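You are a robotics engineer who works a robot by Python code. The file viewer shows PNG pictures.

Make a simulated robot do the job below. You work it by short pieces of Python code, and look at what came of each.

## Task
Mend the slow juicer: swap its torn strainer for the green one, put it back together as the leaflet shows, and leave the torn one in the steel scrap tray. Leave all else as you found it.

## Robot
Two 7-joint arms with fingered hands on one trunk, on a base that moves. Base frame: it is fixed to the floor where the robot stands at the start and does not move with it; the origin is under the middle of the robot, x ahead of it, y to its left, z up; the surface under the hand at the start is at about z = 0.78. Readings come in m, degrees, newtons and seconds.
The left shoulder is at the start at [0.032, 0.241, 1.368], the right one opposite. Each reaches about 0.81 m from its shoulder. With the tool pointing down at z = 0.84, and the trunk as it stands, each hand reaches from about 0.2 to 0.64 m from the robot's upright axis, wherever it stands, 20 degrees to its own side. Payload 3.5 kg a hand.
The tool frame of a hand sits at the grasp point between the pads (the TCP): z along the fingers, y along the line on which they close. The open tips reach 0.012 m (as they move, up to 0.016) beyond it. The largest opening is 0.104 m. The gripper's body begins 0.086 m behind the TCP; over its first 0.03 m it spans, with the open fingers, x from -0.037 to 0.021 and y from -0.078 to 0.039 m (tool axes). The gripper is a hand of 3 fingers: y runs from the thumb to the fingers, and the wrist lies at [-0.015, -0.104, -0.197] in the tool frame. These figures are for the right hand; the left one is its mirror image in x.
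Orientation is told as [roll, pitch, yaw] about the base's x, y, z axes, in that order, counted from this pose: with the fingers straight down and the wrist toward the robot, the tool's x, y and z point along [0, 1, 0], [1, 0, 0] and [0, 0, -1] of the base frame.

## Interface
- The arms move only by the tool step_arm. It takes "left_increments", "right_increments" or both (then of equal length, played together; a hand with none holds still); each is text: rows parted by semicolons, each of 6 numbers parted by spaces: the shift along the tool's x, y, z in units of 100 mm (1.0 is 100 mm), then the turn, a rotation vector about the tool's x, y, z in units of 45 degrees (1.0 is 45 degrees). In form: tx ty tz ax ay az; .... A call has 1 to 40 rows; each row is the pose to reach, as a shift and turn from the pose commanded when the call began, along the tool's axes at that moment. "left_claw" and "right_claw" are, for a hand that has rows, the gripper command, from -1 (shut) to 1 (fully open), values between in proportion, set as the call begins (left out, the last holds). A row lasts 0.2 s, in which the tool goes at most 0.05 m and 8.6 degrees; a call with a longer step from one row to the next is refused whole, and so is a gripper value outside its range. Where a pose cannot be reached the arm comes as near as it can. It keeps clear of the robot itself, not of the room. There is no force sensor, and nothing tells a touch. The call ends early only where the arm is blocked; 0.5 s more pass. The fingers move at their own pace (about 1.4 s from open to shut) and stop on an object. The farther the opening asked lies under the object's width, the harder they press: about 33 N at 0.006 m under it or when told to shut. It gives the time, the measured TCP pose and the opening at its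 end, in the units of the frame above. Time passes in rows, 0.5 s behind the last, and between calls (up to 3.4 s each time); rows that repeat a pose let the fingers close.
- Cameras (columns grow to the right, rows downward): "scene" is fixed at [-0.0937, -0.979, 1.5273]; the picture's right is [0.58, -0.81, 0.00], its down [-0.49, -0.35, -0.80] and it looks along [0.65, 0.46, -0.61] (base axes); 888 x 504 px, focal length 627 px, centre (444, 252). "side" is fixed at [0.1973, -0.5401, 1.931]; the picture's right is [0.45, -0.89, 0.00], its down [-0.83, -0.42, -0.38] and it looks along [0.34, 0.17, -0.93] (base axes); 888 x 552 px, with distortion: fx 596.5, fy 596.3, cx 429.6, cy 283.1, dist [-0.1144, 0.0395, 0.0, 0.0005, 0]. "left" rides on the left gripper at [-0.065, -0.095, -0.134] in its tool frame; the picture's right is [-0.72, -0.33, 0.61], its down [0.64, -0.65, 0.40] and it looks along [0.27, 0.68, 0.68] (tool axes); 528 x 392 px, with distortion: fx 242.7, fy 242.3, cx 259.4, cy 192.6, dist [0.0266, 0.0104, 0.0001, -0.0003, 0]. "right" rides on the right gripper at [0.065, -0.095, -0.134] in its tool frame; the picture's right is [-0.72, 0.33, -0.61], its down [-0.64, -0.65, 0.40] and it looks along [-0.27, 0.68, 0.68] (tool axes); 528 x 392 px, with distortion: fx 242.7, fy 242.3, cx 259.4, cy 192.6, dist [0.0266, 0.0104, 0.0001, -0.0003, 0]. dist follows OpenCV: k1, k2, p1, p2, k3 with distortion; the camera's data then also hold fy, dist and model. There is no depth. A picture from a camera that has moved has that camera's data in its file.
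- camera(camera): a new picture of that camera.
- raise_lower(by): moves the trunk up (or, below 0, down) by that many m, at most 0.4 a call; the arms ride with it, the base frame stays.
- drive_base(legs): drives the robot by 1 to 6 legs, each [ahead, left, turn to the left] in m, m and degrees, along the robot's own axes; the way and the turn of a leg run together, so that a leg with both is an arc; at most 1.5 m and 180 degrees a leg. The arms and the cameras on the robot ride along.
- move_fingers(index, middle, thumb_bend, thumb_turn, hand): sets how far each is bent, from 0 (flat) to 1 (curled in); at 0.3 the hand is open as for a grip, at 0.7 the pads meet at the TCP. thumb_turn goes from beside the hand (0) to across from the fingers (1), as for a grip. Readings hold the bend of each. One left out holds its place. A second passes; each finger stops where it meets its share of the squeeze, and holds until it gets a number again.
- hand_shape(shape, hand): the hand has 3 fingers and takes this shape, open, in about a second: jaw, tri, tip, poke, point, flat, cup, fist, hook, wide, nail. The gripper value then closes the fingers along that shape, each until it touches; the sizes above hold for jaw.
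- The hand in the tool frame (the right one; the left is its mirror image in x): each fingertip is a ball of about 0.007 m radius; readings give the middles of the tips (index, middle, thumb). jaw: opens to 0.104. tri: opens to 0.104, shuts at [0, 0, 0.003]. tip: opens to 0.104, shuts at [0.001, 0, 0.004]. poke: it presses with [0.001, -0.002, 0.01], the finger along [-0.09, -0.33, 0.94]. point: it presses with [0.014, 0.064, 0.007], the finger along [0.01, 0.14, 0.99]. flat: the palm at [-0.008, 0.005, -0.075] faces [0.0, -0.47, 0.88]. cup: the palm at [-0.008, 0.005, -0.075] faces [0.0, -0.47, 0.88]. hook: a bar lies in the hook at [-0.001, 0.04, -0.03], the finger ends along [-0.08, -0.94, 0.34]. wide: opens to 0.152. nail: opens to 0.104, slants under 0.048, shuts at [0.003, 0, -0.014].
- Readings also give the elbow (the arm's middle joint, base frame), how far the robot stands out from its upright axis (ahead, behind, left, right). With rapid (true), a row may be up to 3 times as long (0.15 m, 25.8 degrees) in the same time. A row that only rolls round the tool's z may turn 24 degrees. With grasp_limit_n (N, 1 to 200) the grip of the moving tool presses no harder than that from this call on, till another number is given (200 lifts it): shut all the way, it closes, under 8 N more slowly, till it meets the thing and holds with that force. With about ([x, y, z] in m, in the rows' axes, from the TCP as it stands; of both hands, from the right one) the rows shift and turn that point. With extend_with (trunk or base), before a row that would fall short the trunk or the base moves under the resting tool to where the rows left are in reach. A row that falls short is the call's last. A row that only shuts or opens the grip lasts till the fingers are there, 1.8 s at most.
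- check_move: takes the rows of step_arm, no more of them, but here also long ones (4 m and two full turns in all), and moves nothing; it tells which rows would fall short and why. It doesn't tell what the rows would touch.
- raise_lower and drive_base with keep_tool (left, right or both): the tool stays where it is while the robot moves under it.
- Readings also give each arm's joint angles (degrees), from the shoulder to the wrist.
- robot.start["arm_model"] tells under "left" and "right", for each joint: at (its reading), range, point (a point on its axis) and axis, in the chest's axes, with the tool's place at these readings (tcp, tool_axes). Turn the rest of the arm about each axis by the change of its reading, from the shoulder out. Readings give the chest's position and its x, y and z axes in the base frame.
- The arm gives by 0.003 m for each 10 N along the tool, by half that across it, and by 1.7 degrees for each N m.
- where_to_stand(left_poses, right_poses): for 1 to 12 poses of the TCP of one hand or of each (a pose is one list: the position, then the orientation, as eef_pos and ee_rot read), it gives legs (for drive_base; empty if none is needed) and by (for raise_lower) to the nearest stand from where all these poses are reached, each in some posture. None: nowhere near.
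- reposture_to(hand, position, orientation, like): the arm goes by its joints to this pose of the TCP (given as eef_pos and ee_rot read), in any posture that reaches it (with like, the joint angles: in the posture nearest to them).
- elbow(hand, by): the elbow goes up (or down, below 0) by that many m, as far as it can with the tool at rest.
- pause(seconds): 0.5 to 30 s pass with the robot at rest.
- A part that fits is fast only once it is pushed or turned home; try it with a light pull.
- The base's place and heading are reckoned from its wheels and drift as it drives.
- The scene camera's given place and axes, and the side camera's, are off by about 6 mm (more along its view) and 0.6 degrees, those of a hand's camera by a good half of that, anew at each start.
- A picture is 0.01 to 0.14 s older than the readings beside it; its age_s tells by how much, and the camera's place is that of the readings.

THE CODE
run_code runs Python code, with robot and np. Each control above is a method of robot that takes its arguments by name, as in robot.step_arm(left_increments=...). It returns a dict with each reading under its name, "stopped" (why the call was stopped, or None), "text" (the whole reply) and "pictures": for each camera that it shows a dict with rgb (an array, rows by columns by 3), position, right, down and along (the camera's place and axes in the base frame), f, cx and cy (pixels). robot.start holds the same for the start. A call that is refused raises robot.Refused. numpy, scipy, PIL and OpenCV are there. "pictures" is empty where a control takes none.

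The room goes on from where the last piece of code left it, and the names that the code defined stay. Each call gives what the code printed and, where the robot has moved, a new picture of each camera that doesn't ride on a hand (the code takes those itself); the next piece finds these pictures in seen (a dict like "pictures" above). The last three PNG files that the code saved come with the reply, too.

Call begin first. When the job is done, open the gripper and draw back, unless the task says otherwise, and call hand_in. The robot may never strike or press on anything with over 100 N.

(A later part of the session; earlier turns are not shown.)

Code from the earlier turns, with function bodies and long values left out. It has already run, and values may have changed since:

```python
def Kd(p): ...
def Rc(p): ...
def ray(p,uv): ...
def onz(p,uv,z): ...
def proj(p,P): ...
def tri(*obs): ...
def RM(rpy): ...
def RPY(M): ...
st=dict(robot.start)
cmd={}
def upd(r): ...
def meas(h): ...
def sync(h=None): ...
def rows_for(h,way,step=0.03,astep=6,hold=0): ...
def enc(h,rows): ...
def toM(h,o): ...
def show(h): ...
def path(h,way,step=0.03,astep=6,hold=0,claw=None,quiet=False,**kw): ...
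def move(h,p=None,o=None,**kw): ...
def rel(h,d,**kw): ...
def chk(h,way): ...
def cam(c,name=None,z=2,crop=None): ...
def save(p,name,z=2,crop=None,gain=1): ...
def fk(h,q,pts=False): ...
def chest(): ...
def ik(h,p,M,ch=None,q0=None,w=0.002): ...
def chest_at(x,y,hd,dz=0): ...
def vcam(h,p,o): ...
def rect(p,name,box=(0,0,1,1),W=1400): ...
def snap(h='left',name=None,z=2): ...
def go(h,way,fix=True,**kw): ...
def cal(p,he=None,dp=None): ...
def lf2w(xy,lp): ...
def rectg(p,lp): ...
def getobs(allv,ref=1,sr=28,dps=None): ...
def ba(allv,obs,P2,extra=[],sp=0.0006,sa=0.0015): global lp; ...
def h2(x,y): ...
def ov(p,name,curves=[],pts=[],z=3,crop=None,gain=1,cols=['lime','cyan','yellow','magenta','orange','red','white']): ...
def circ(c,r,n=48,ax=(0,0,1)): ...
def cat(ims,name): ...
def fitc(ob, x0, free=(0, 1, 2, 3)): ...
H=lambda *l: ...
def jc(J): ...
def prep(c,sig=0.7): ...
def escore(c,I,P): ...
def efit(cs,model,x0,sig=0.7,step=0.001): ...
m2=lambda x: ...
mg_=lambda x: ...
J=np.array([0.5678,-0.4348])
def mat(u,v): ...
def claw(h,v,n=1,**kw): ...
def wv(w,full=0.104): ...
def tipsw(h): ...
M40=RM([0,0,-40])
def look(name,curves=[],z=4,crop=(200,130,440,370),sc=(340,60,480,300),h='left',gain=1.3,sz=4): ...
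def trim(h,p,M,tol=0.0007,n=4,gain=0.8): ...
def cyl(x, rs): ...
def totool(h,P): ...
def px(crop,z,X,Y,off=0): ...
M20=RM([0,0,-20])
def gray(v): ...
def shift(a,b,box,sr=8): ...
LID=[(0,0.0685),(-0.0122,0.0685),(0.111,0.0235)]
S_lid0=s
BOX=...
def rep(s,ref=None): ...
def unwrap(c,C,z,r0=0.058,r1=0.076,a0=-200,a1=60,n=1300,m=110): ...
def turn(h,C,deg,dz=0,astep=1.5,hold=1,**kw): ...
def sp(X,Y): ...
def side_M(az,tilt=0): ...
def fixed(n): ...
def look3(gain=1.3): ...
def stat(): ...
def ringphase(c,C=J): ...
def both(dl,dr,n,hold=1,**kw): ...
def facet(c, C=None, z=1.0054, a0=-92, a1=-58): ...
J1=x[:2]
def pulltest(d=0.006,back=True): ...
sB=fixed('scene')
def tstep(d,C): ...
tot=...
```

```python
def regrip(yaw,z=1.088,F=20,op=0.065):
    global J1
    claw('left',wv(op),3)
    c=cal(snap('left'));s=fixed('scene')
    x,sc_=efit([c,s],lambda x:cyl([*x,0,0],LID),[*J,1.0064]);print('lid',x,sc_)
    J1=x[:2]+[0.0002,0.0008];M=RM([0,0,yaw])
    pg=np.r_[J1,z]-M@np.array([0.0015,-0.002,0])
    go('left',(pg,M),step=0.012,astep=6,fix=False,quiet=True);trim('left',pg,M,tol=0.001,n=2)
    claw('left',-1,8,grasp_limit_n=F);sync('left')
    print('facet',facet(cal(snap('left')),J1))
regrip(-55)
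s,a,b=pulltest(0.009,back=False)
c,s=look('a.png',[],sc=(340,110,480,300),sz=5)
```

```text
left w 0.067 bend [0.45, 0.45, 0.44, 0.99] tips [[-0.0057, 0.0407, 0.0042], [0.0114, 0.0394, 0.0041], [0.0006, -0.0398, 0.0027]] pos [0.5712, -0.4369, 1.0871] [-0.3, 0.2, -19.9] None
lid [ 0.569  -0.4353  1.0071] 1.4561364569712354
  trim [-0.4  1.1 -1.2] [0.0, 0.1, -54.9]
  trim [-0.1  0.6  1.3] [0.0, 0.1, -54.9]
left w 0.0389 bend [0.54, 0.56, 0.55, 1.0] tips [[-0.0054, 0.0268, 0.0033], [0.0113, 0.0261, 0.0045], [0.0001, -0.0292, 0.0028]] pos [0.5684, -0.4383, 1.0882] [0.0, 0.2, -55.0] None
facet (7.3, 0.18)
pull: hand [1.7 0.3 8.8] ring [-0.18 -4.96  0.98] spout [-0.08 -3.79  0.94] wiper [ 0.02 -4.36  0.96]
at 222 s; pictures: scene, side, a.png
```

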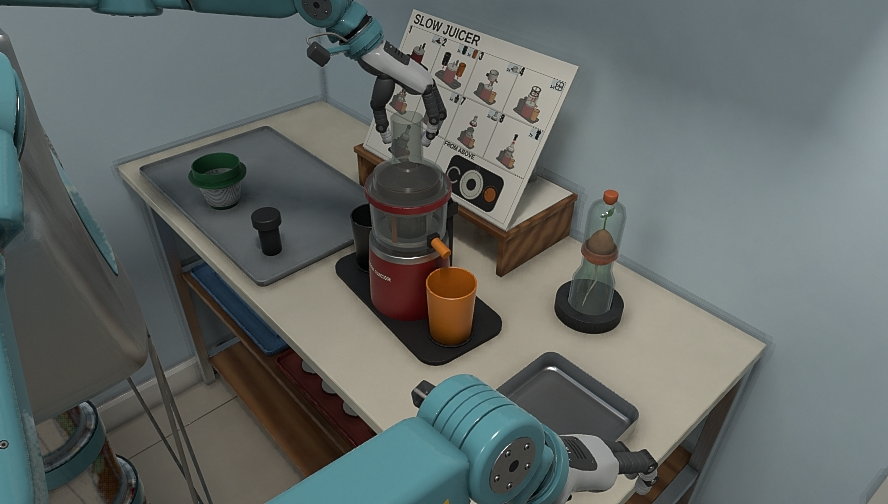

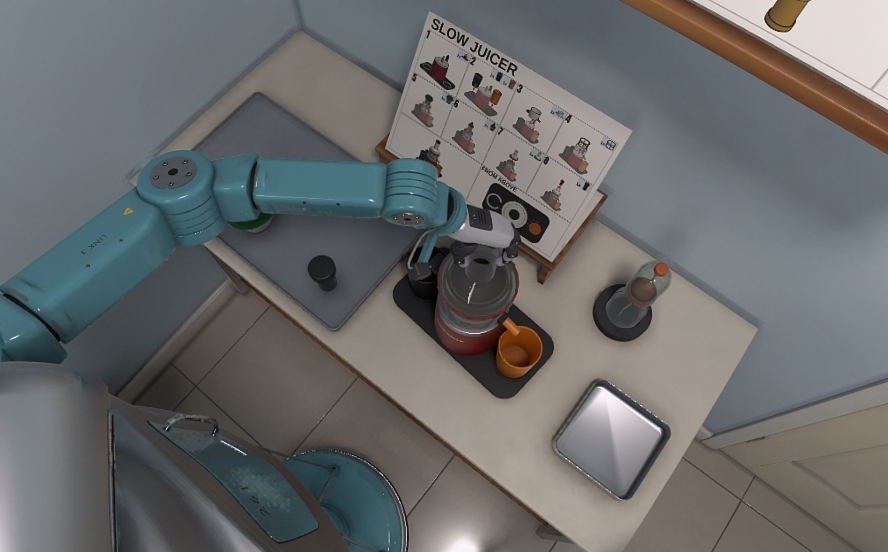

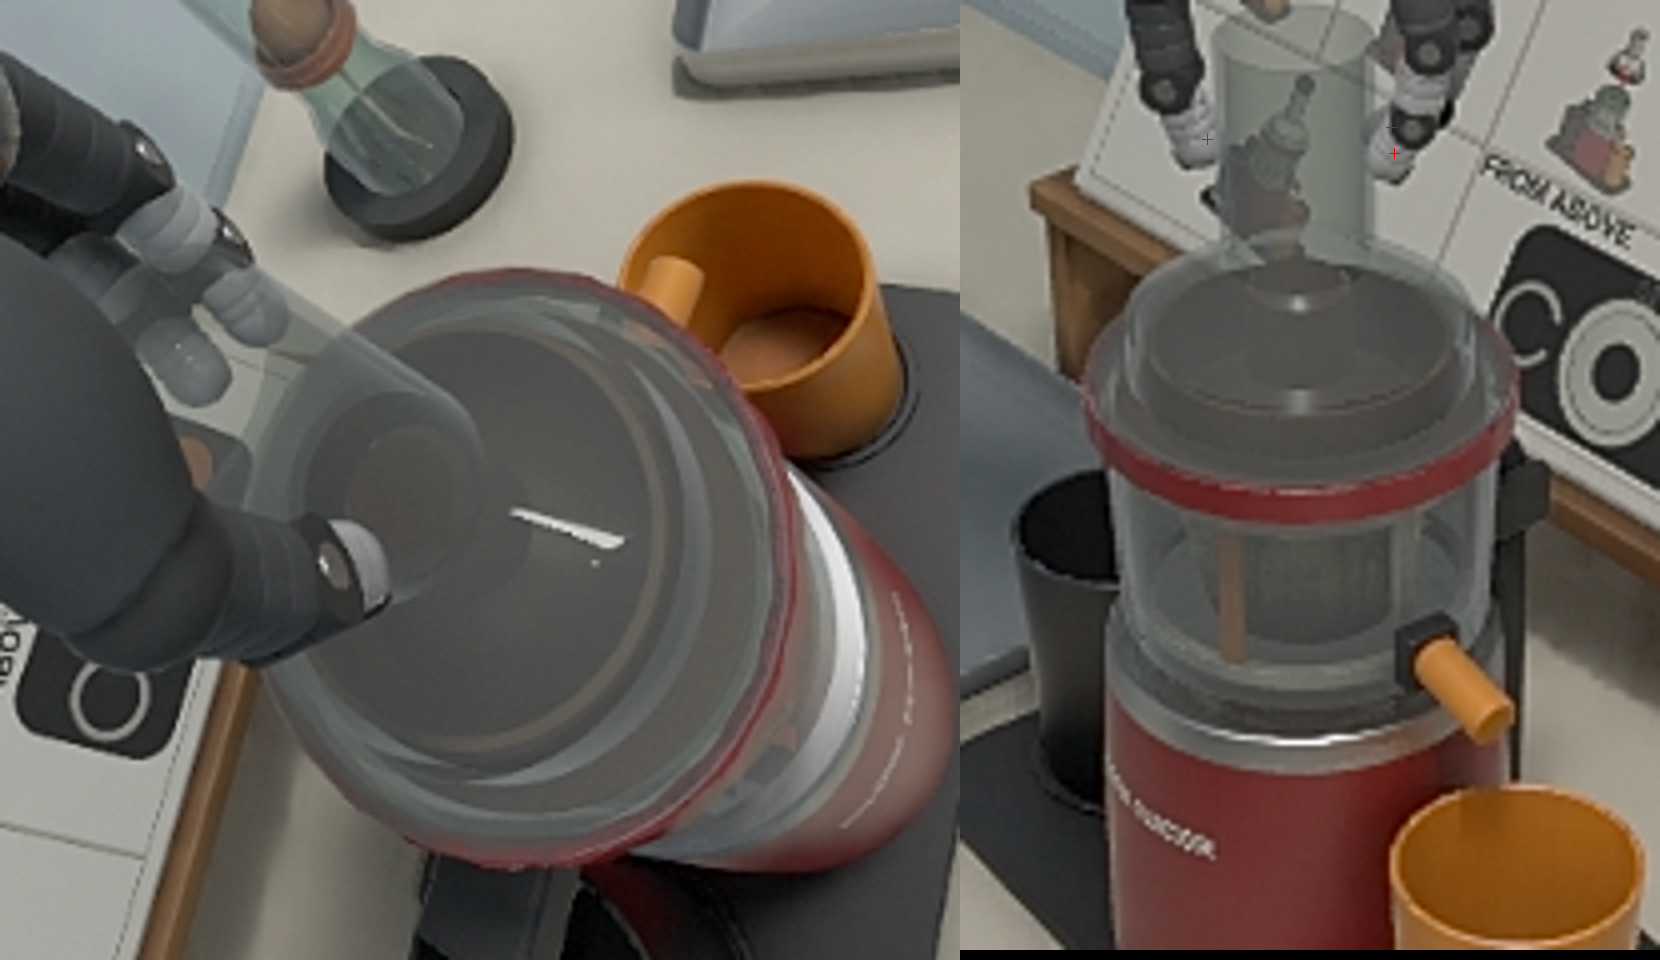

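```python
rel('left',[0,0,-0.009],step=0.002,hold=1,quiet=True)
sB=fixed('scene')
for k in range(3):
    for i in range(2): c,s=tstep(7.5,J1);tot+=7.5
    print('tot',tot,'ring',shift(sB,s,(378,206,425,218),12))
    s,a,b=pulltest(0.008,back=False)
    if a[1]<-1.8 and b[1]>-0.8: print('FREE at',tot);break
    rel('left',[0,0,-0.008],step=0.002,hold=1,quiet=True)
c,s=look('a.png',[],sc=(340,110,480,300),sz=5);print(tot)
```

```text
yaw cmd -47.5 [-0.1, 0.2, -47.7] [0.5694, -0.4373, 1.0888] tipx [-0.0054, 0.012, 0.0001] facet (13.4, 0.25) spout [ 0.17 -0.23  0.99] body [-0.03 -0.  ]
yaw cmd -40.0 [0.0, 0.1, -40.1] [0.5692, -0.4371, 1.0888] tipx [-0.0054, 0.012, 0.0001] facet (4.9, 0.2) spout [ 0.17 -0.23  0.99] body [-0.03  0.  ]
tot 67.5 ring [ 0.33 -0.03  0.96]
pull: hand [0.9 0.4 7.3] ring [ 0.84 -4.18  0.94] spout [ 0.02 -3.2   0.95] wiper [ 0.14 -3.46  0.97]
yaw cmd -32.5 [-0.2, 0.2, -32.5] [0.5689, -0.4381, 1.0885] tipx [-0.0052, 0.0107, 0.0001] facet (12.0, 0.22) spout [ 0.16 -0.21  0.99] body [-0.03  0.01]
yaw cmd -25.0 [-0.2, 0.2, -24.9] [0.5697, -0.4382, 1.0907] tipx [-0.0052, 0.0107, 0.0001] facet (3.3, 0.33) spout [ 0.17 -0.33  0.99] body [-0.03 -0.  ]
tot 82.5 ring [ 1.84 -0.19  0.91]
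pull: hand [1.3 0.4 5.5] ring [-1.08 -3.82  0.96] spout [-0.08 -2.69  0.96] wiper [ 0.02 -3.12  0.99]
yaw cmd -17.5 [-0.2, 0.2, -17.4] [0.571, -0.4362, 1.0904] tipx [-0.0052, 0.0107, -0.0012] facet (9.2, 0.59) spout [ 0.18 -0.33  0.99] body [-0.03 -0.01]
yaw cmd -10.0 [-0.3, 0.3, -9.7] [0.5709, -0.4364, 1.0904] tipx [-0.0052, 0.0107, -0.0012] facet (5.0, 1.16) spout [ 0.2  -0.36  0.98] body [-0.04  0.01]
tot 97.5 ring [ 0.06 -0.73  0.9 ]
pull: hand [ 1.4 -0.6  6.5] ring [-0.03 -3.93  0.98] spout [-0.05 -2.49  0.95] wiper [-0.1  -3.3   0.97]
97.5
at 237 s; pictures: scene, side, a.png
```

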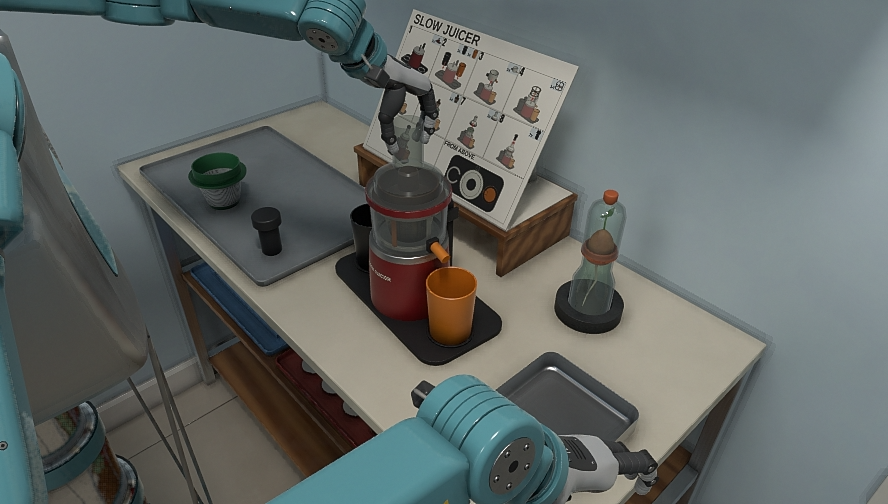

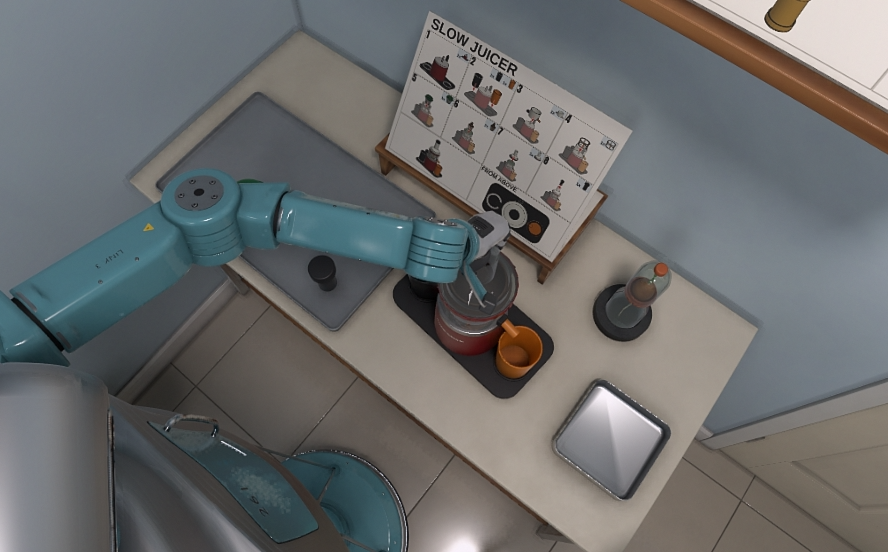

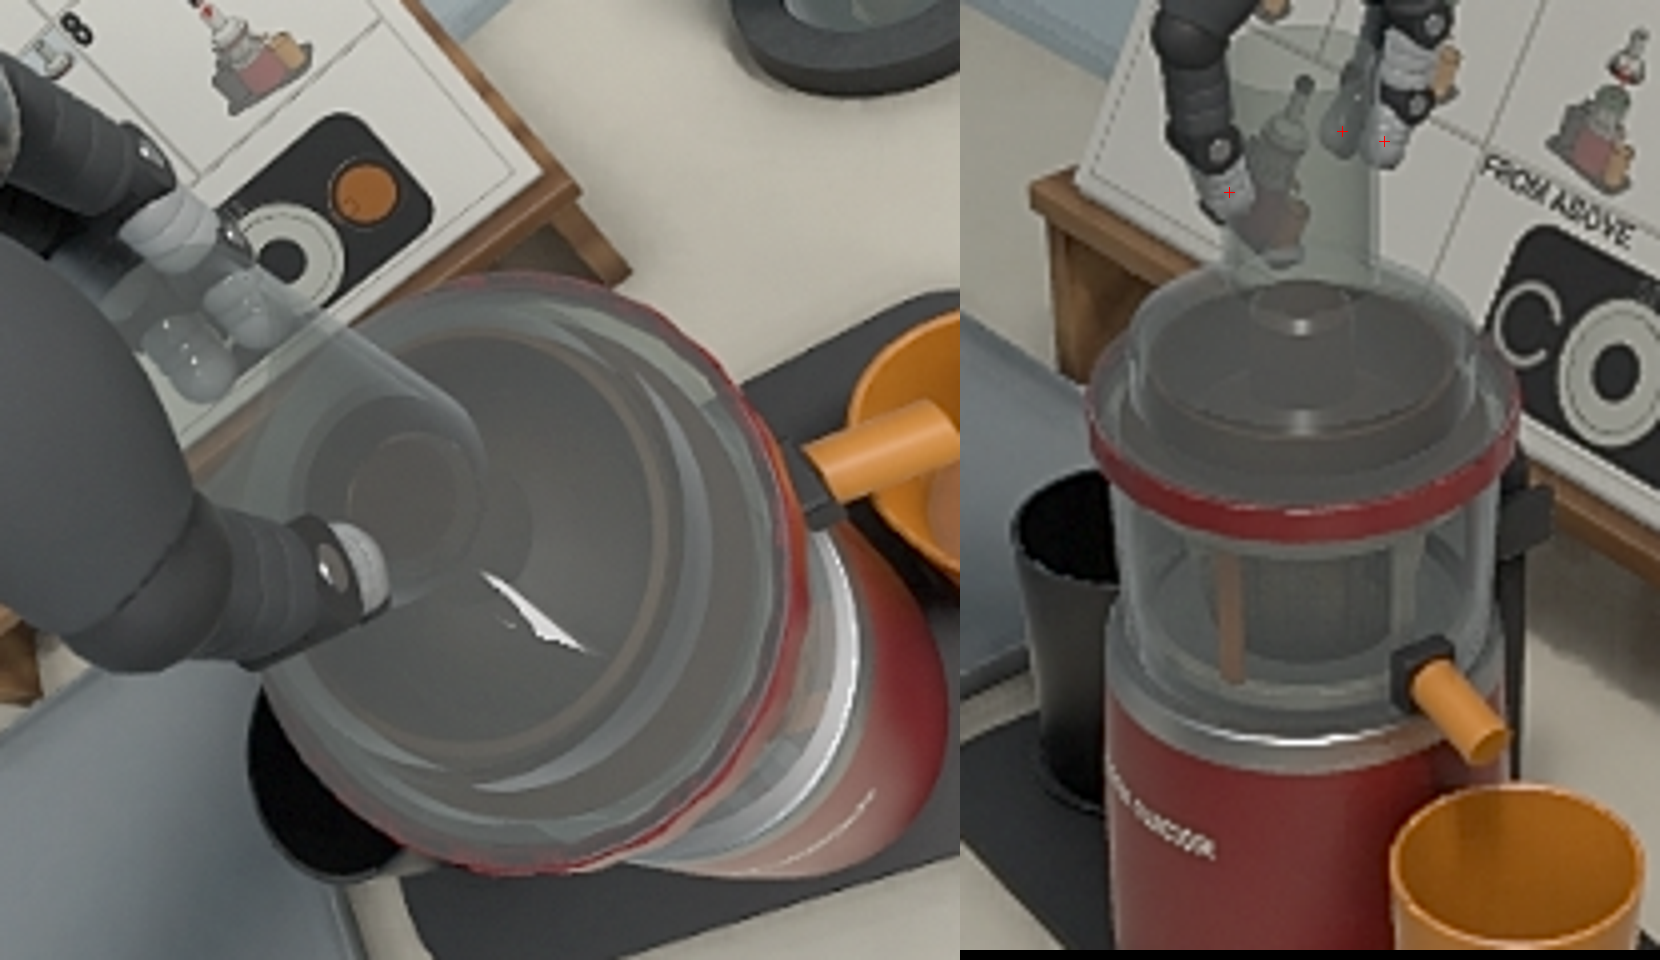

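```python
def lidfit(z=1.008):
    c=cal(snap('left'));s=fixed('scene')
    x,sc_=efit([c,s],lambda x:cyl([*x,0,0],LID),[*J,z],sig=1.0);x,sc_=efit([c,s],lambda x:cyl([*x,0,0],LID),x)
    return x,c,s
def regrip(yaw,dz=0.082,F=20,op=0.065,z=1.008):
    global J1,zl
    claw('left',wv(op),3)
    x,c,s=lidfit(z);zl=x[2];print('lid',x,'ring',shift(S_lid0,s,(378,206,425,218),12),'spout',shift(S_lid0,s,BOX['spout']))
    J1=x[:2]+[0.0002,0.0008];M=RM([0,0,yaw])
    pg=np.r_[J1,zl+dz]-M@np.array([0.0015,-0.002,0])
    go('left',(pg,M),step=0.012,astep=7,fix=False,quiet=True);trim('left',pg,M,tol=0.0012,n=2)
    claw('left',-1,8,grasp_limit_n=F);sync('left')
    print('facet',facet(cal(snap('left')),J1,z=zl-0.001))
free=False
def stroke(n=2,deg=25,pitch=0.008):
    global tot,free
    for k in range(n):
        turn('left',J1,deg,dz=pitch*deg/360,astep=4,hold=1,quiet=True);tot+=deg
        s=fixed('scene')
        print('tot',tot,st['left_ee_rot'],st['left_eef_pos'],'cmdz',cmd['left'][0][2].round(4),[t[0] for t in st['left_fingertips']],'ring',shift(S_lid0,s,(378,206,425,218),12),'spout',shift(S_lid0,s,BOX['spout']))
        s,a,b=pulltest(0.007,back=False)
        if a[1]<-1.8 and b[1]>-0.8: print('FREE at',tot);free=True;return
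        rel('left',[0,0,-0.007],step=0.002,hold=1,quiet=True)
regrip(-60);stroke()
c,s=look('a.png',[],sc=(340,110,480,300),sz=5)
```

```text
left w 0.0656 bend [0.45, 0.45, 0.45, 1.0] tips [[-0.0059, 0.039, 0.0045], [0.0108, 0.0387, 0.0043], [0.0005, -0.0406, 0.0034]] pos [0.5717, -0.4377, 1.0889] [-0.3, 0.2, -9.7] None
lid [ 0.5684 -0.4359  1.0091] ring [ 0.28 -1.71  0.9 ] spout [ 0.32 -0.67  0.95]
  trim [ 0.8 -0.9  0.6] [-0.1, 0.1, -60.2]
  trim [-0.6 -0.2  0.3] [0.1, 0.1, -59.8]
left w 0.0386 bend [0.55, 0.55, 0.55, 1.0] tips [[-0.0067, 0.027, 0.0039], [0.0119, 0.026, 0.0035], [-0.0005, -0.0285, 0.0028]] pos [0.5677, -0.4382, 1.0912] [0.1, 0.1, -59.8] None
facet (8.2, 0.11)
tot 122.5 [0.2, -0.1, -34.9] [0.57, -0.4385, 1.0924] cmdz 1.0918 [-0.0075, 0.0108, -0.0005] ring [ 1.32 -2.25  0.87] spout [ 0.56 -0.97  0.93]
pull: hand [-0.7  1.5  3.1] ring [-0.46 -1.99  0.92] spout [ 0.22 -2.1   0.97] wiper [ 0.06 -1.57  0.96]
tot 147.5 [-0.1, 0.1, -10.1] [0.5683, -0.4385, 1.0933] cmdz 1.0923 [-0.0072, 0.0111, -0.0009] ring [ 2.14 -2.24  0.88] spout [ 0.72 -1.2   0.9 ]
pull: hand [2.4 2.3 3.4] ring [ 0.08 -2.26  0.93] spout [-0.11 -1.73  0.98] wiper [-0.17 -1.76  0.98]
at 254 s; pictures: scene, side, a.png
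```

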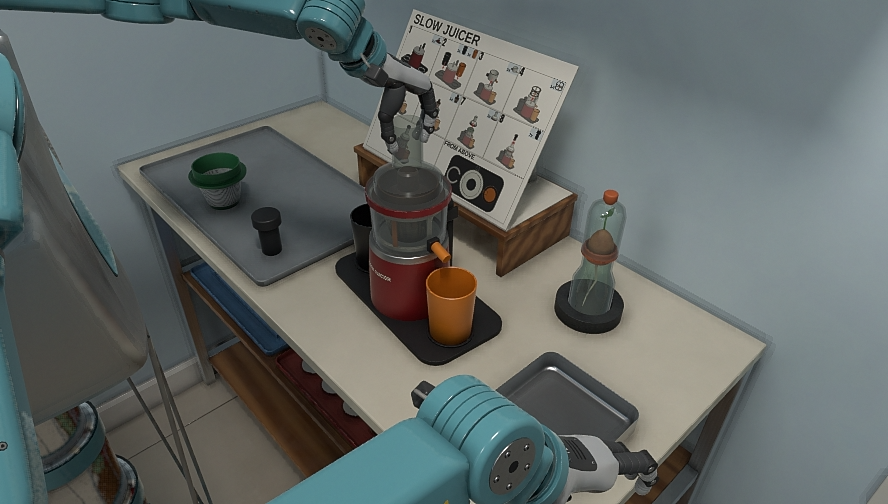

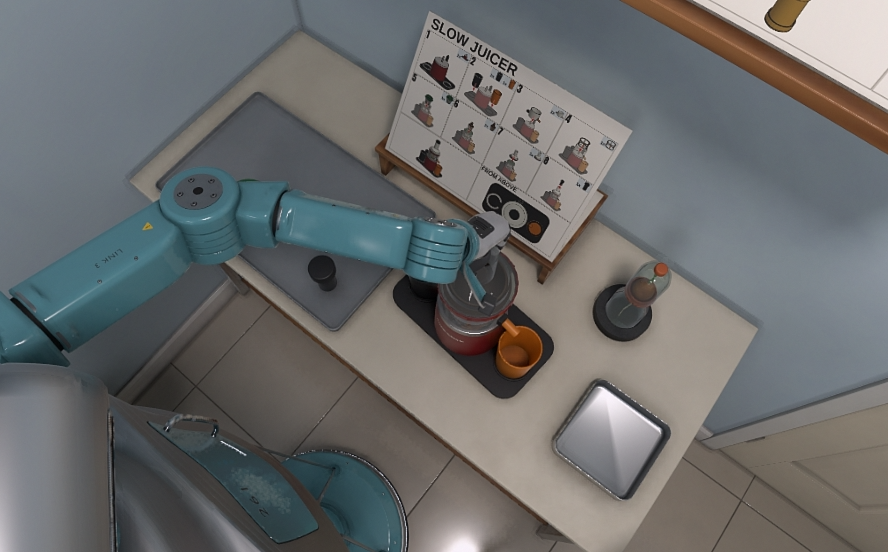

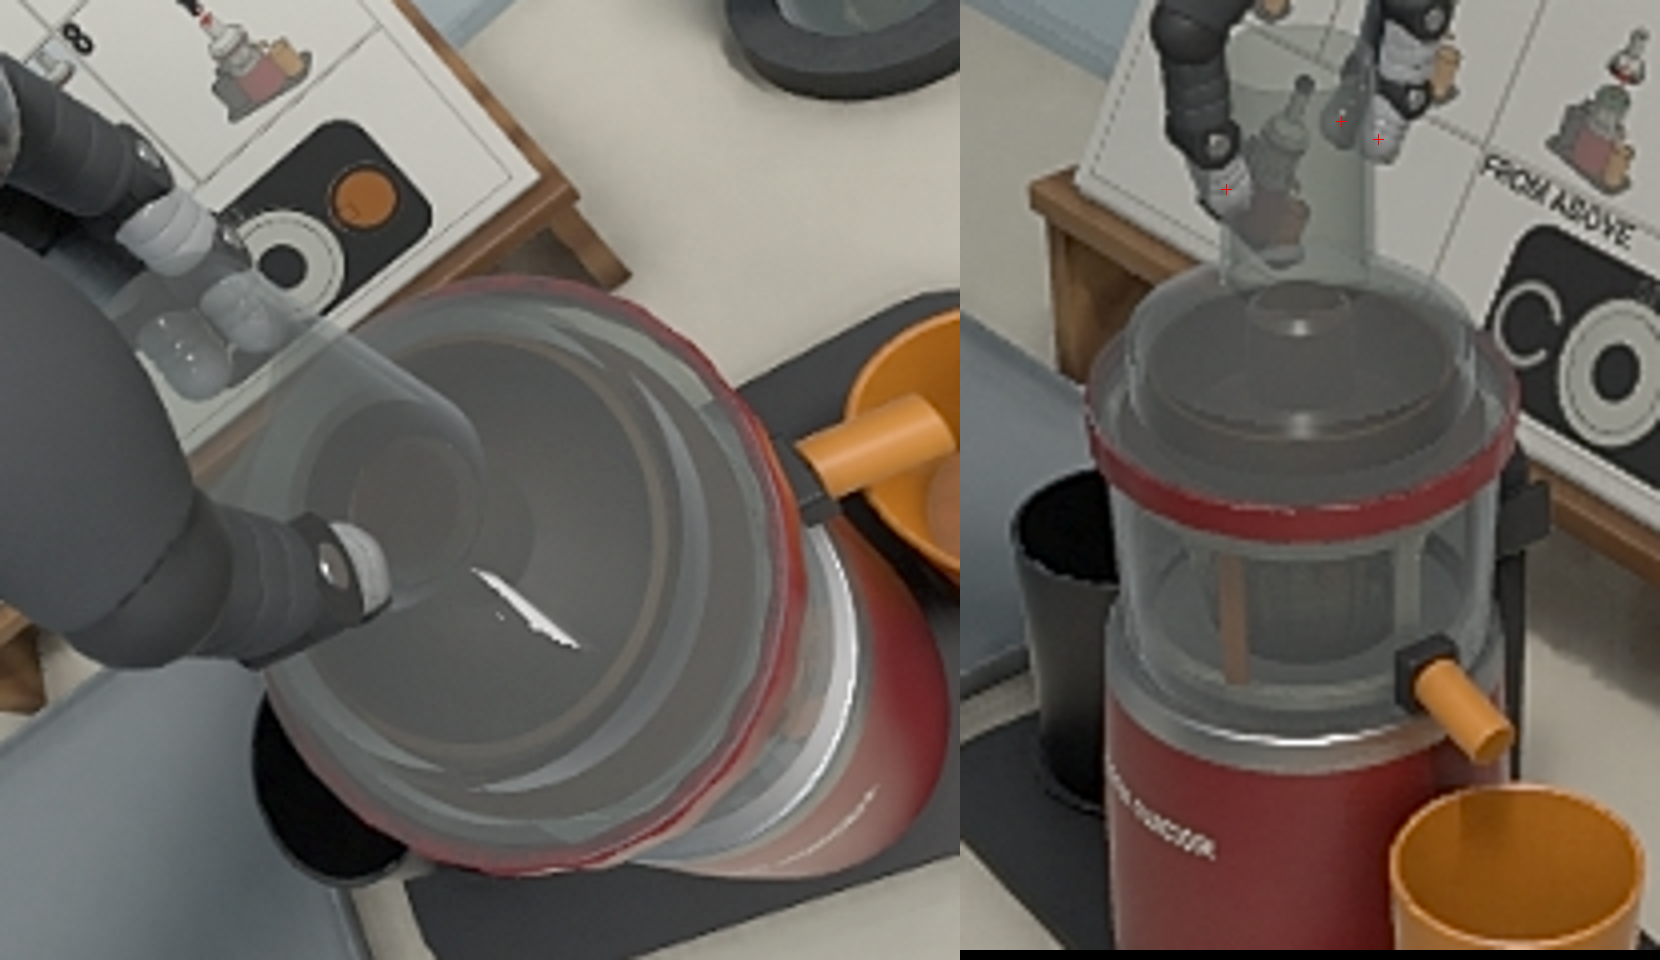

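```python
for k in range(2):
    regrip(-60,z=1.01);stroke(pitch=0.007)
    if free: break
c,s=look('a.png',[],sc=(340,110,480,300),sz=5)
```

```text
left w 0.0669 bend [0.45, 0.45, 0.44, 0.99] tips [[-0.0055, 0.04, 0.0043], [0.0118, 0.0396, 0.0029], [-0.0004, -0.0397, 0.003]] pos [0.572, -0.4374, 1.0925] [0.0, 0.0, -10.1] None
lid [ 0.5688 -0.4352  1.0097] ring [ 2.04 -2.15  0.89] spout [ 0.67 -1.03  0.92]
  trim [-1.2  0.3  1.1] [0.1, -0.1, -59.7]
  trim [ 0.8  1.  -2. ] [0.1, 0.3, -60.1]
left w 0.0376 bend [0.55, 0.56, 0.55, 1.0] tips [[-0.006, 0.0273, 0.0048], [0.0113, 0.0252, 0.0041], [0.0002, -0.029, 0.0036]] pos [0.5699, -0.4358, 1.0908] [0.2, 0.3, -60.2] None
facet (6.8, 0.18)
tot 172.5 [-0.2, 0.1, -35.3] [0.5699, -0.4359, 1.092] cmdz 1.0913 [-0.006, 0.0112, -0.0011] ring [ 0.85 -2.78  0.9 ] spout [ 0.46 -1.05  0.93]
pull: hand [0.6 0.9 7.6] ring [-1.68 -3.1   0.87] spout [-0.11 -0.01  1.  ] wiper [ 0.03 -0.07  1.  ]
FREE at 172.5
at 265 s; pictures: scene, side, a.png
```

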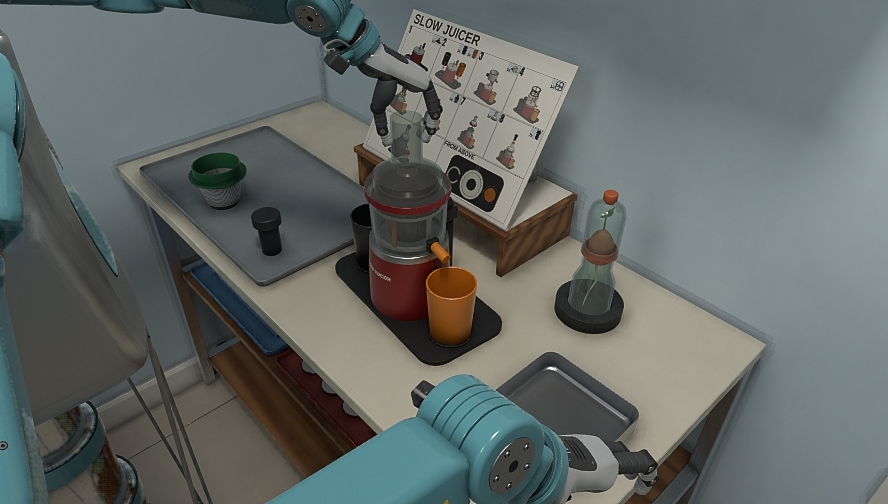

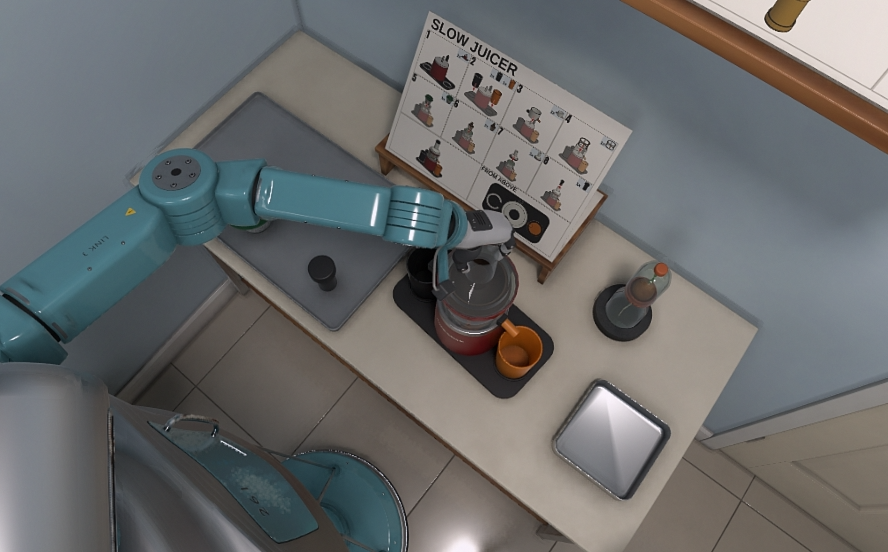

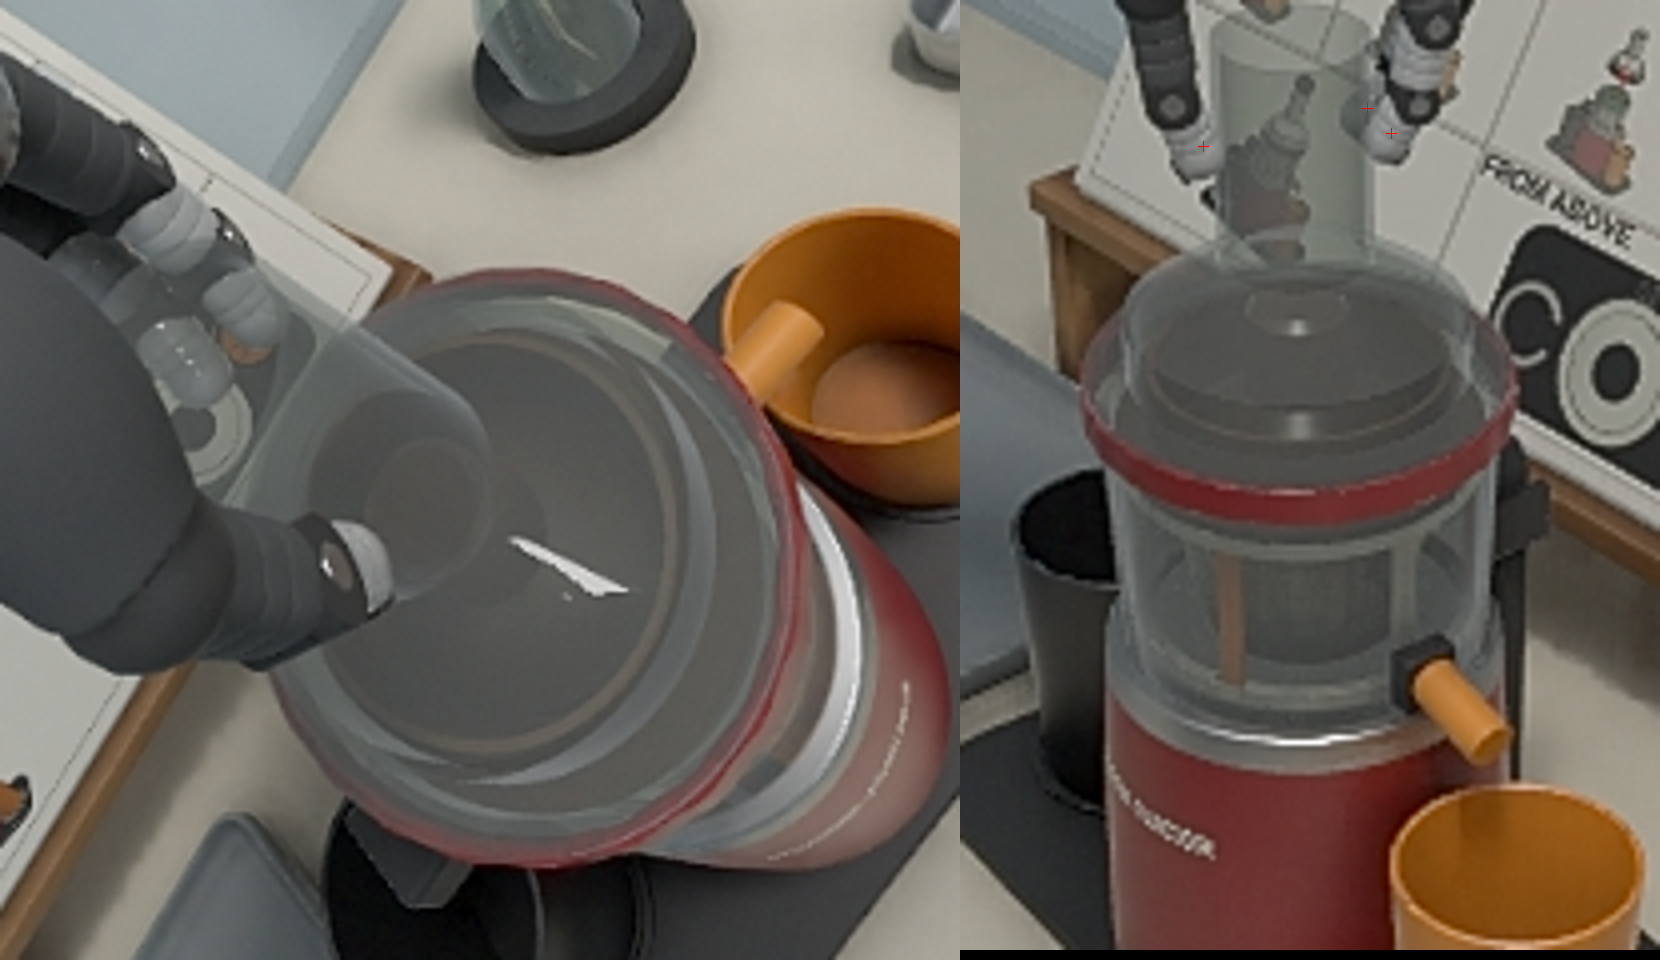

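```python
P_lidoff=(np.array([0.5699,-0.4359,1.092]),cmd['left'][1].copy());V_lidoff=c
rel('left',[0,0,0.02],step=0.004,quiet=True)
s=fixed('scene');print(shift(S_lid0,s,BOX['spout']))
rel('left',[0,0,0.05],step=0.01)
print(st['left_width'],st['left_fingertips'])
x,c,s=lidfit(1.087);print(x,totool('left',x))
c,s=look('a.png',cyl([*x,0,0],LID),sc=(340,60,480,280),sz=4.5);V_lidheld=c
```

```text
[ 0.48 -1.05  0.93]
left pos [ 0.5699 -0.4374  1.1687] rot [-0.1, 0.2, -35.4] w 0.0359 err [-0.5 -2.1  0.4] q [86.7, 8.7, -82.1, 73.2, 58.8, -67.0, 43.2] elb [0.3918, -0.104, 1.3449] t 267.4
0.0359 [[-0.0057, 0.0257, 0.0045], [0.0112, 0.0249, 0.0036], [0.0006, -0.0295, 0.0027]]
[ 0.5688 -0.4355  1.0858] [ 0.0011 -0.0018  0.0829]
at 267 s; pictures: scene, side, a.png
```

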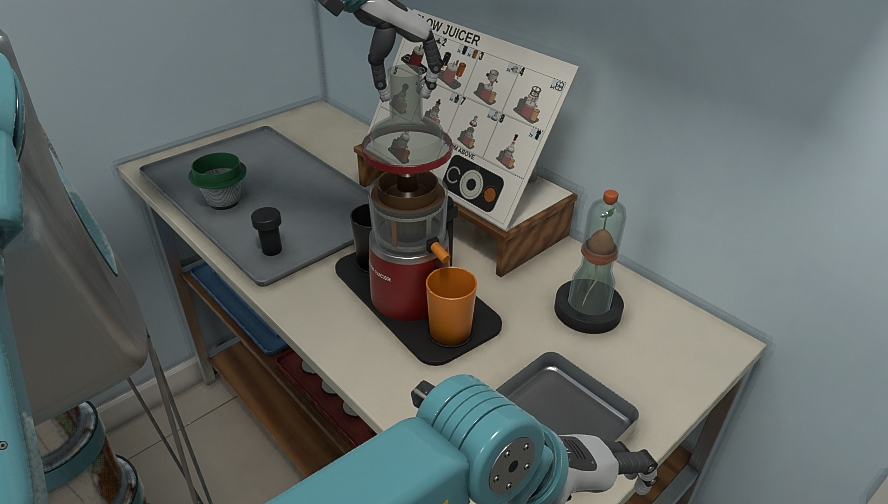

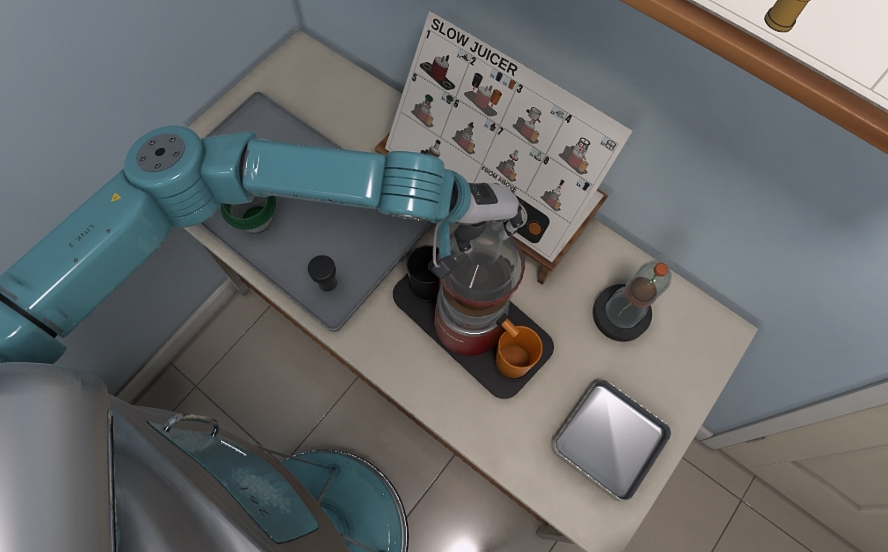

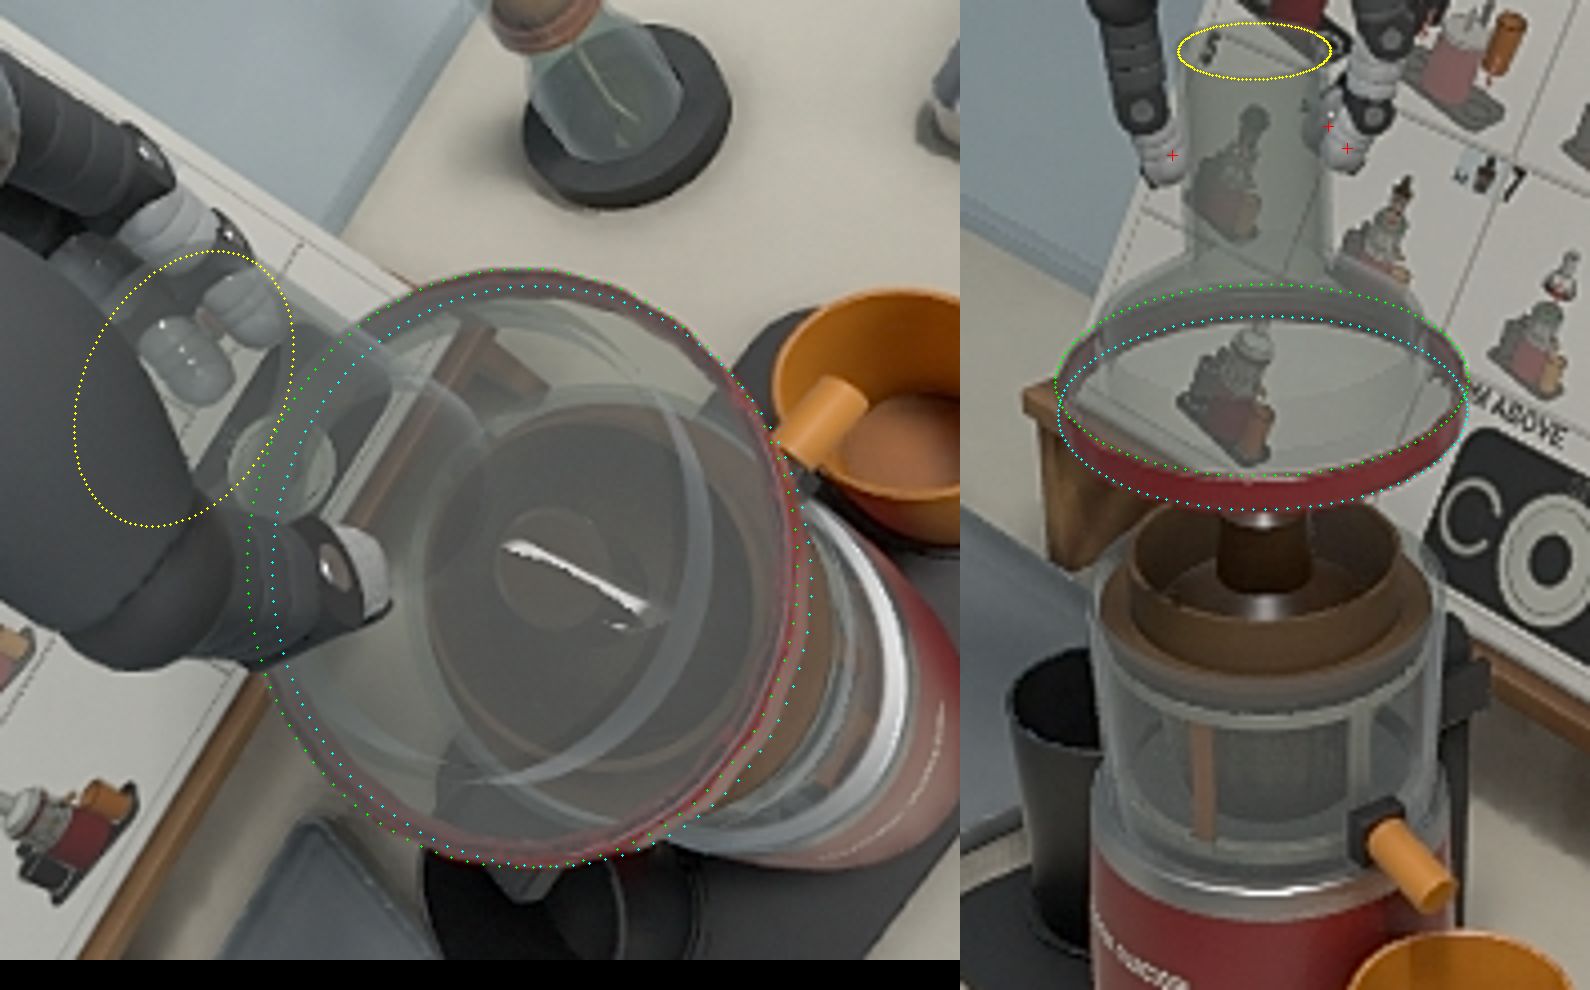

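```python
LP=mat(.22,.11)
go('left',[((0.58,-0.30,1.17),[0,0,-30]),((*LP,1.10),M20),((*LP,0.90),M20)],step=0.02,astep=4)
def setdown(h,zstart,zmin,box,dz=0.002,thr=0.25):
    go(h,(np.r_[meas(h)[0][:2],zstart],cmd[h][1]),step=0.005,fix=False,quiet=True)
    v0=snap(h);sync(h)
    while cmd[h][0][2]-dz>=zmin-1e-6:
        rel(h,[0,0,-dz],quiet=True,hold=1);v=snap(h);d=shift(v0,v,box)
        print(round(cmd[h][0][2],4),st[h+'_eef_pos'],st[h+'_ee_rot'],st[h+'_width'],d)
        if np.hypot(d[0],d[1])>thr: print('touch');break
    return v
v=setdown('left',0.886,0.876,(345,200,385,240),thr=0.5)
save(v,'a.png',4,(200,130,440,370),1.3)
```

```text
left pos [ 0.6676 -0.1389  0.8999] rot [-0.5, 0.0, -19.7] w 0.0365 err [ 0.6 -0.2 -0.1] q [59.4, 30.1, -83.1, 48.6, 61.1, -28.5, 21.3] elb [0.3484, 0.0149, 1.2241] t 274.4
0.8828 [0.6671, -0.1391, 0.8839] [0.1, 0.1, -20.1] 0.0365 [-0.18  0.16  0.99]
0.8808 [0.6673, -0.1392, 0.8822] [0.0, 0.1, -20.1] 0.0365 [-0.55 -0.4   0.98]
touch
at 276 s; pictures: scene, side, a.png
```

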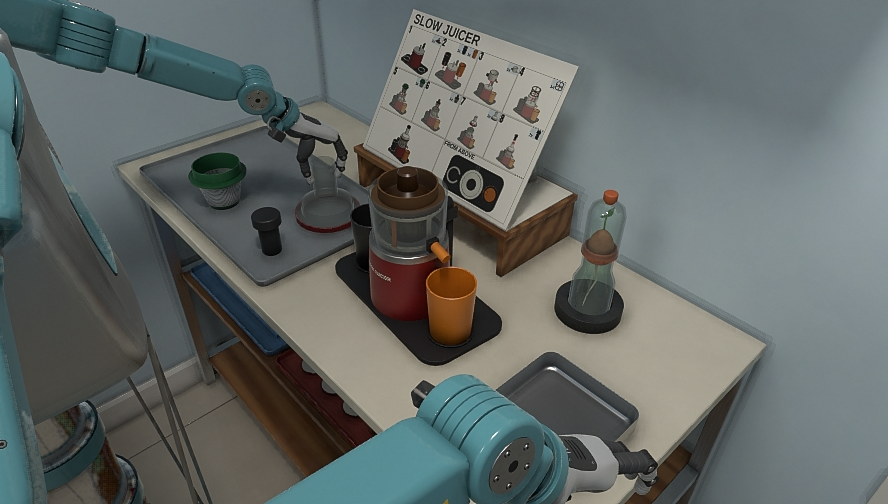

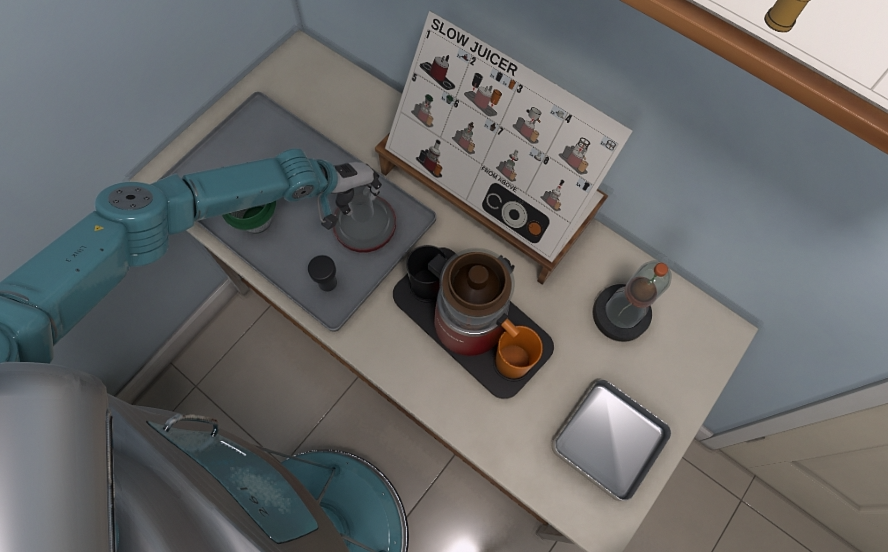

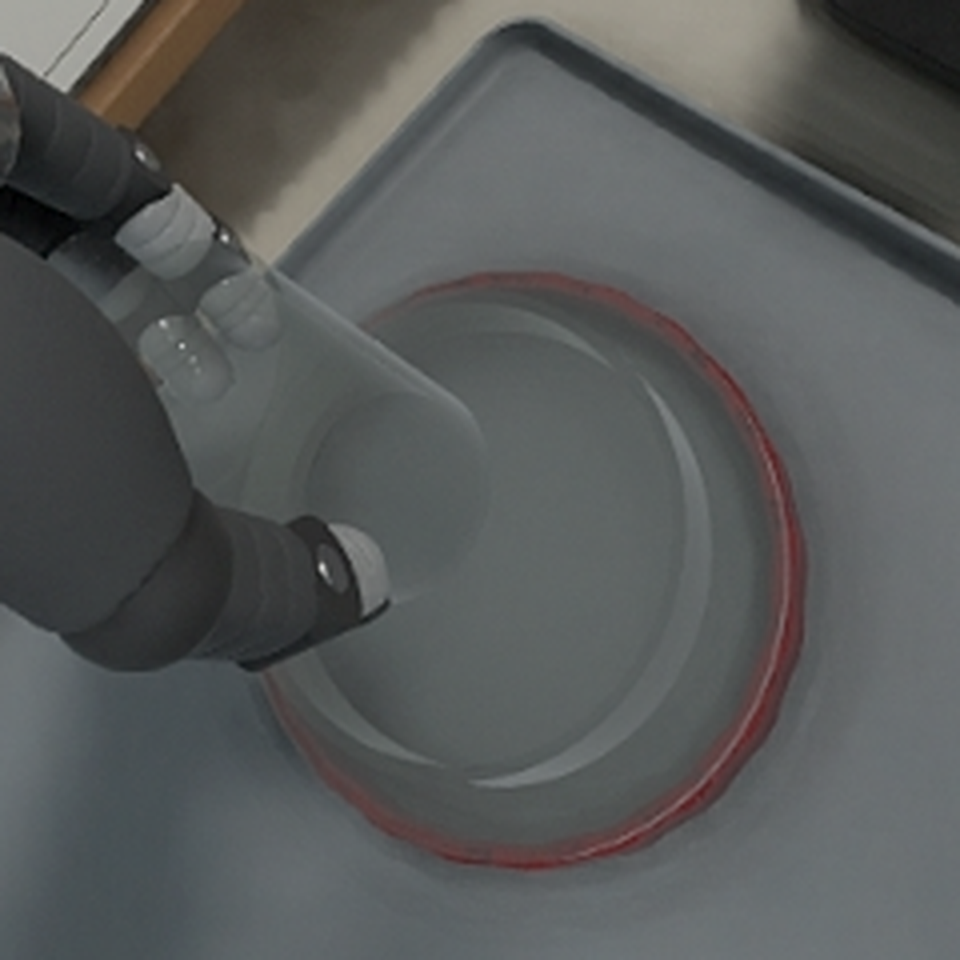

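```python
rel('left',[0,0,-0.001],hold=1,quiet=True)
P_lidpark=meas('left')
claw('left',wv(0.07),3);V_lidpark=snap('left');print(shift(v,V_lidpark,(345,200,385,240)),shift(v,V_lidpark,(350,310,390,350)))
sync('left');rel('left',[0,0,0.07],step=0.015,quiet=True)
go('left',[((*LP,1.10),M20),((0.60,-0.33,1.10),[0,-10,-50])])
A1=cal(snap('left'))
go('left',[((*J,1.11),M40)])
A2=cal(snap('left'));As=fixed('scene');Ad=fixed('side')
cat([ov(A1,None,z=4,crop=(290,60,500,280),gain=1.6),ov(A2,None,z=4,crop=(230,160,440,380),gain=1.6)],'a.png')
cat([ov(As,None,z=8,crop=(355,155,465,270),gain=1.6),ov(Ad,None,z=8,crop=(425,235,530,350),gain=1.6)],'b.png')
```

```text
left w 0.0686 bend [0.43, 0.43, 0.45, 0.99] tips [[-0.006, 0.0423, 0.0038], [0.011, 0.0417, 0.0039], [-0.0005, -0.0432, 0.0028]] pos [0.6674, -0.1397, 0.8807] [0.1, 0.1, -20.1] None
[ 2.15 -1.21  0.99] [2.44 0.27 0.98]
left pos [ 0.5994 -0.3301  1.1003] rot [-0.3, -9.6, -50.1] w 0.0686 err [-0.6 -0.1  0.3] q [75.9, 32.1, -82.7, 85.5, 62.4, -42.7, 20.2] elb [0.3766, 0.0215, 1.2969] t 284.2
left pos [ 0.5669 -0.4346  1.1088] rot [-0.3, -0.2, -40.0] w 0.0686 err [-0.9  0.2 -1.2] q [80.4, 9.9, -84.2, 73.2, 55.4, -59.7, 39.6] elb [0.3902, -0.0948, 1.3082] t 286.7
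at 287 s; pictures: scene, side, a.png, b.png
```

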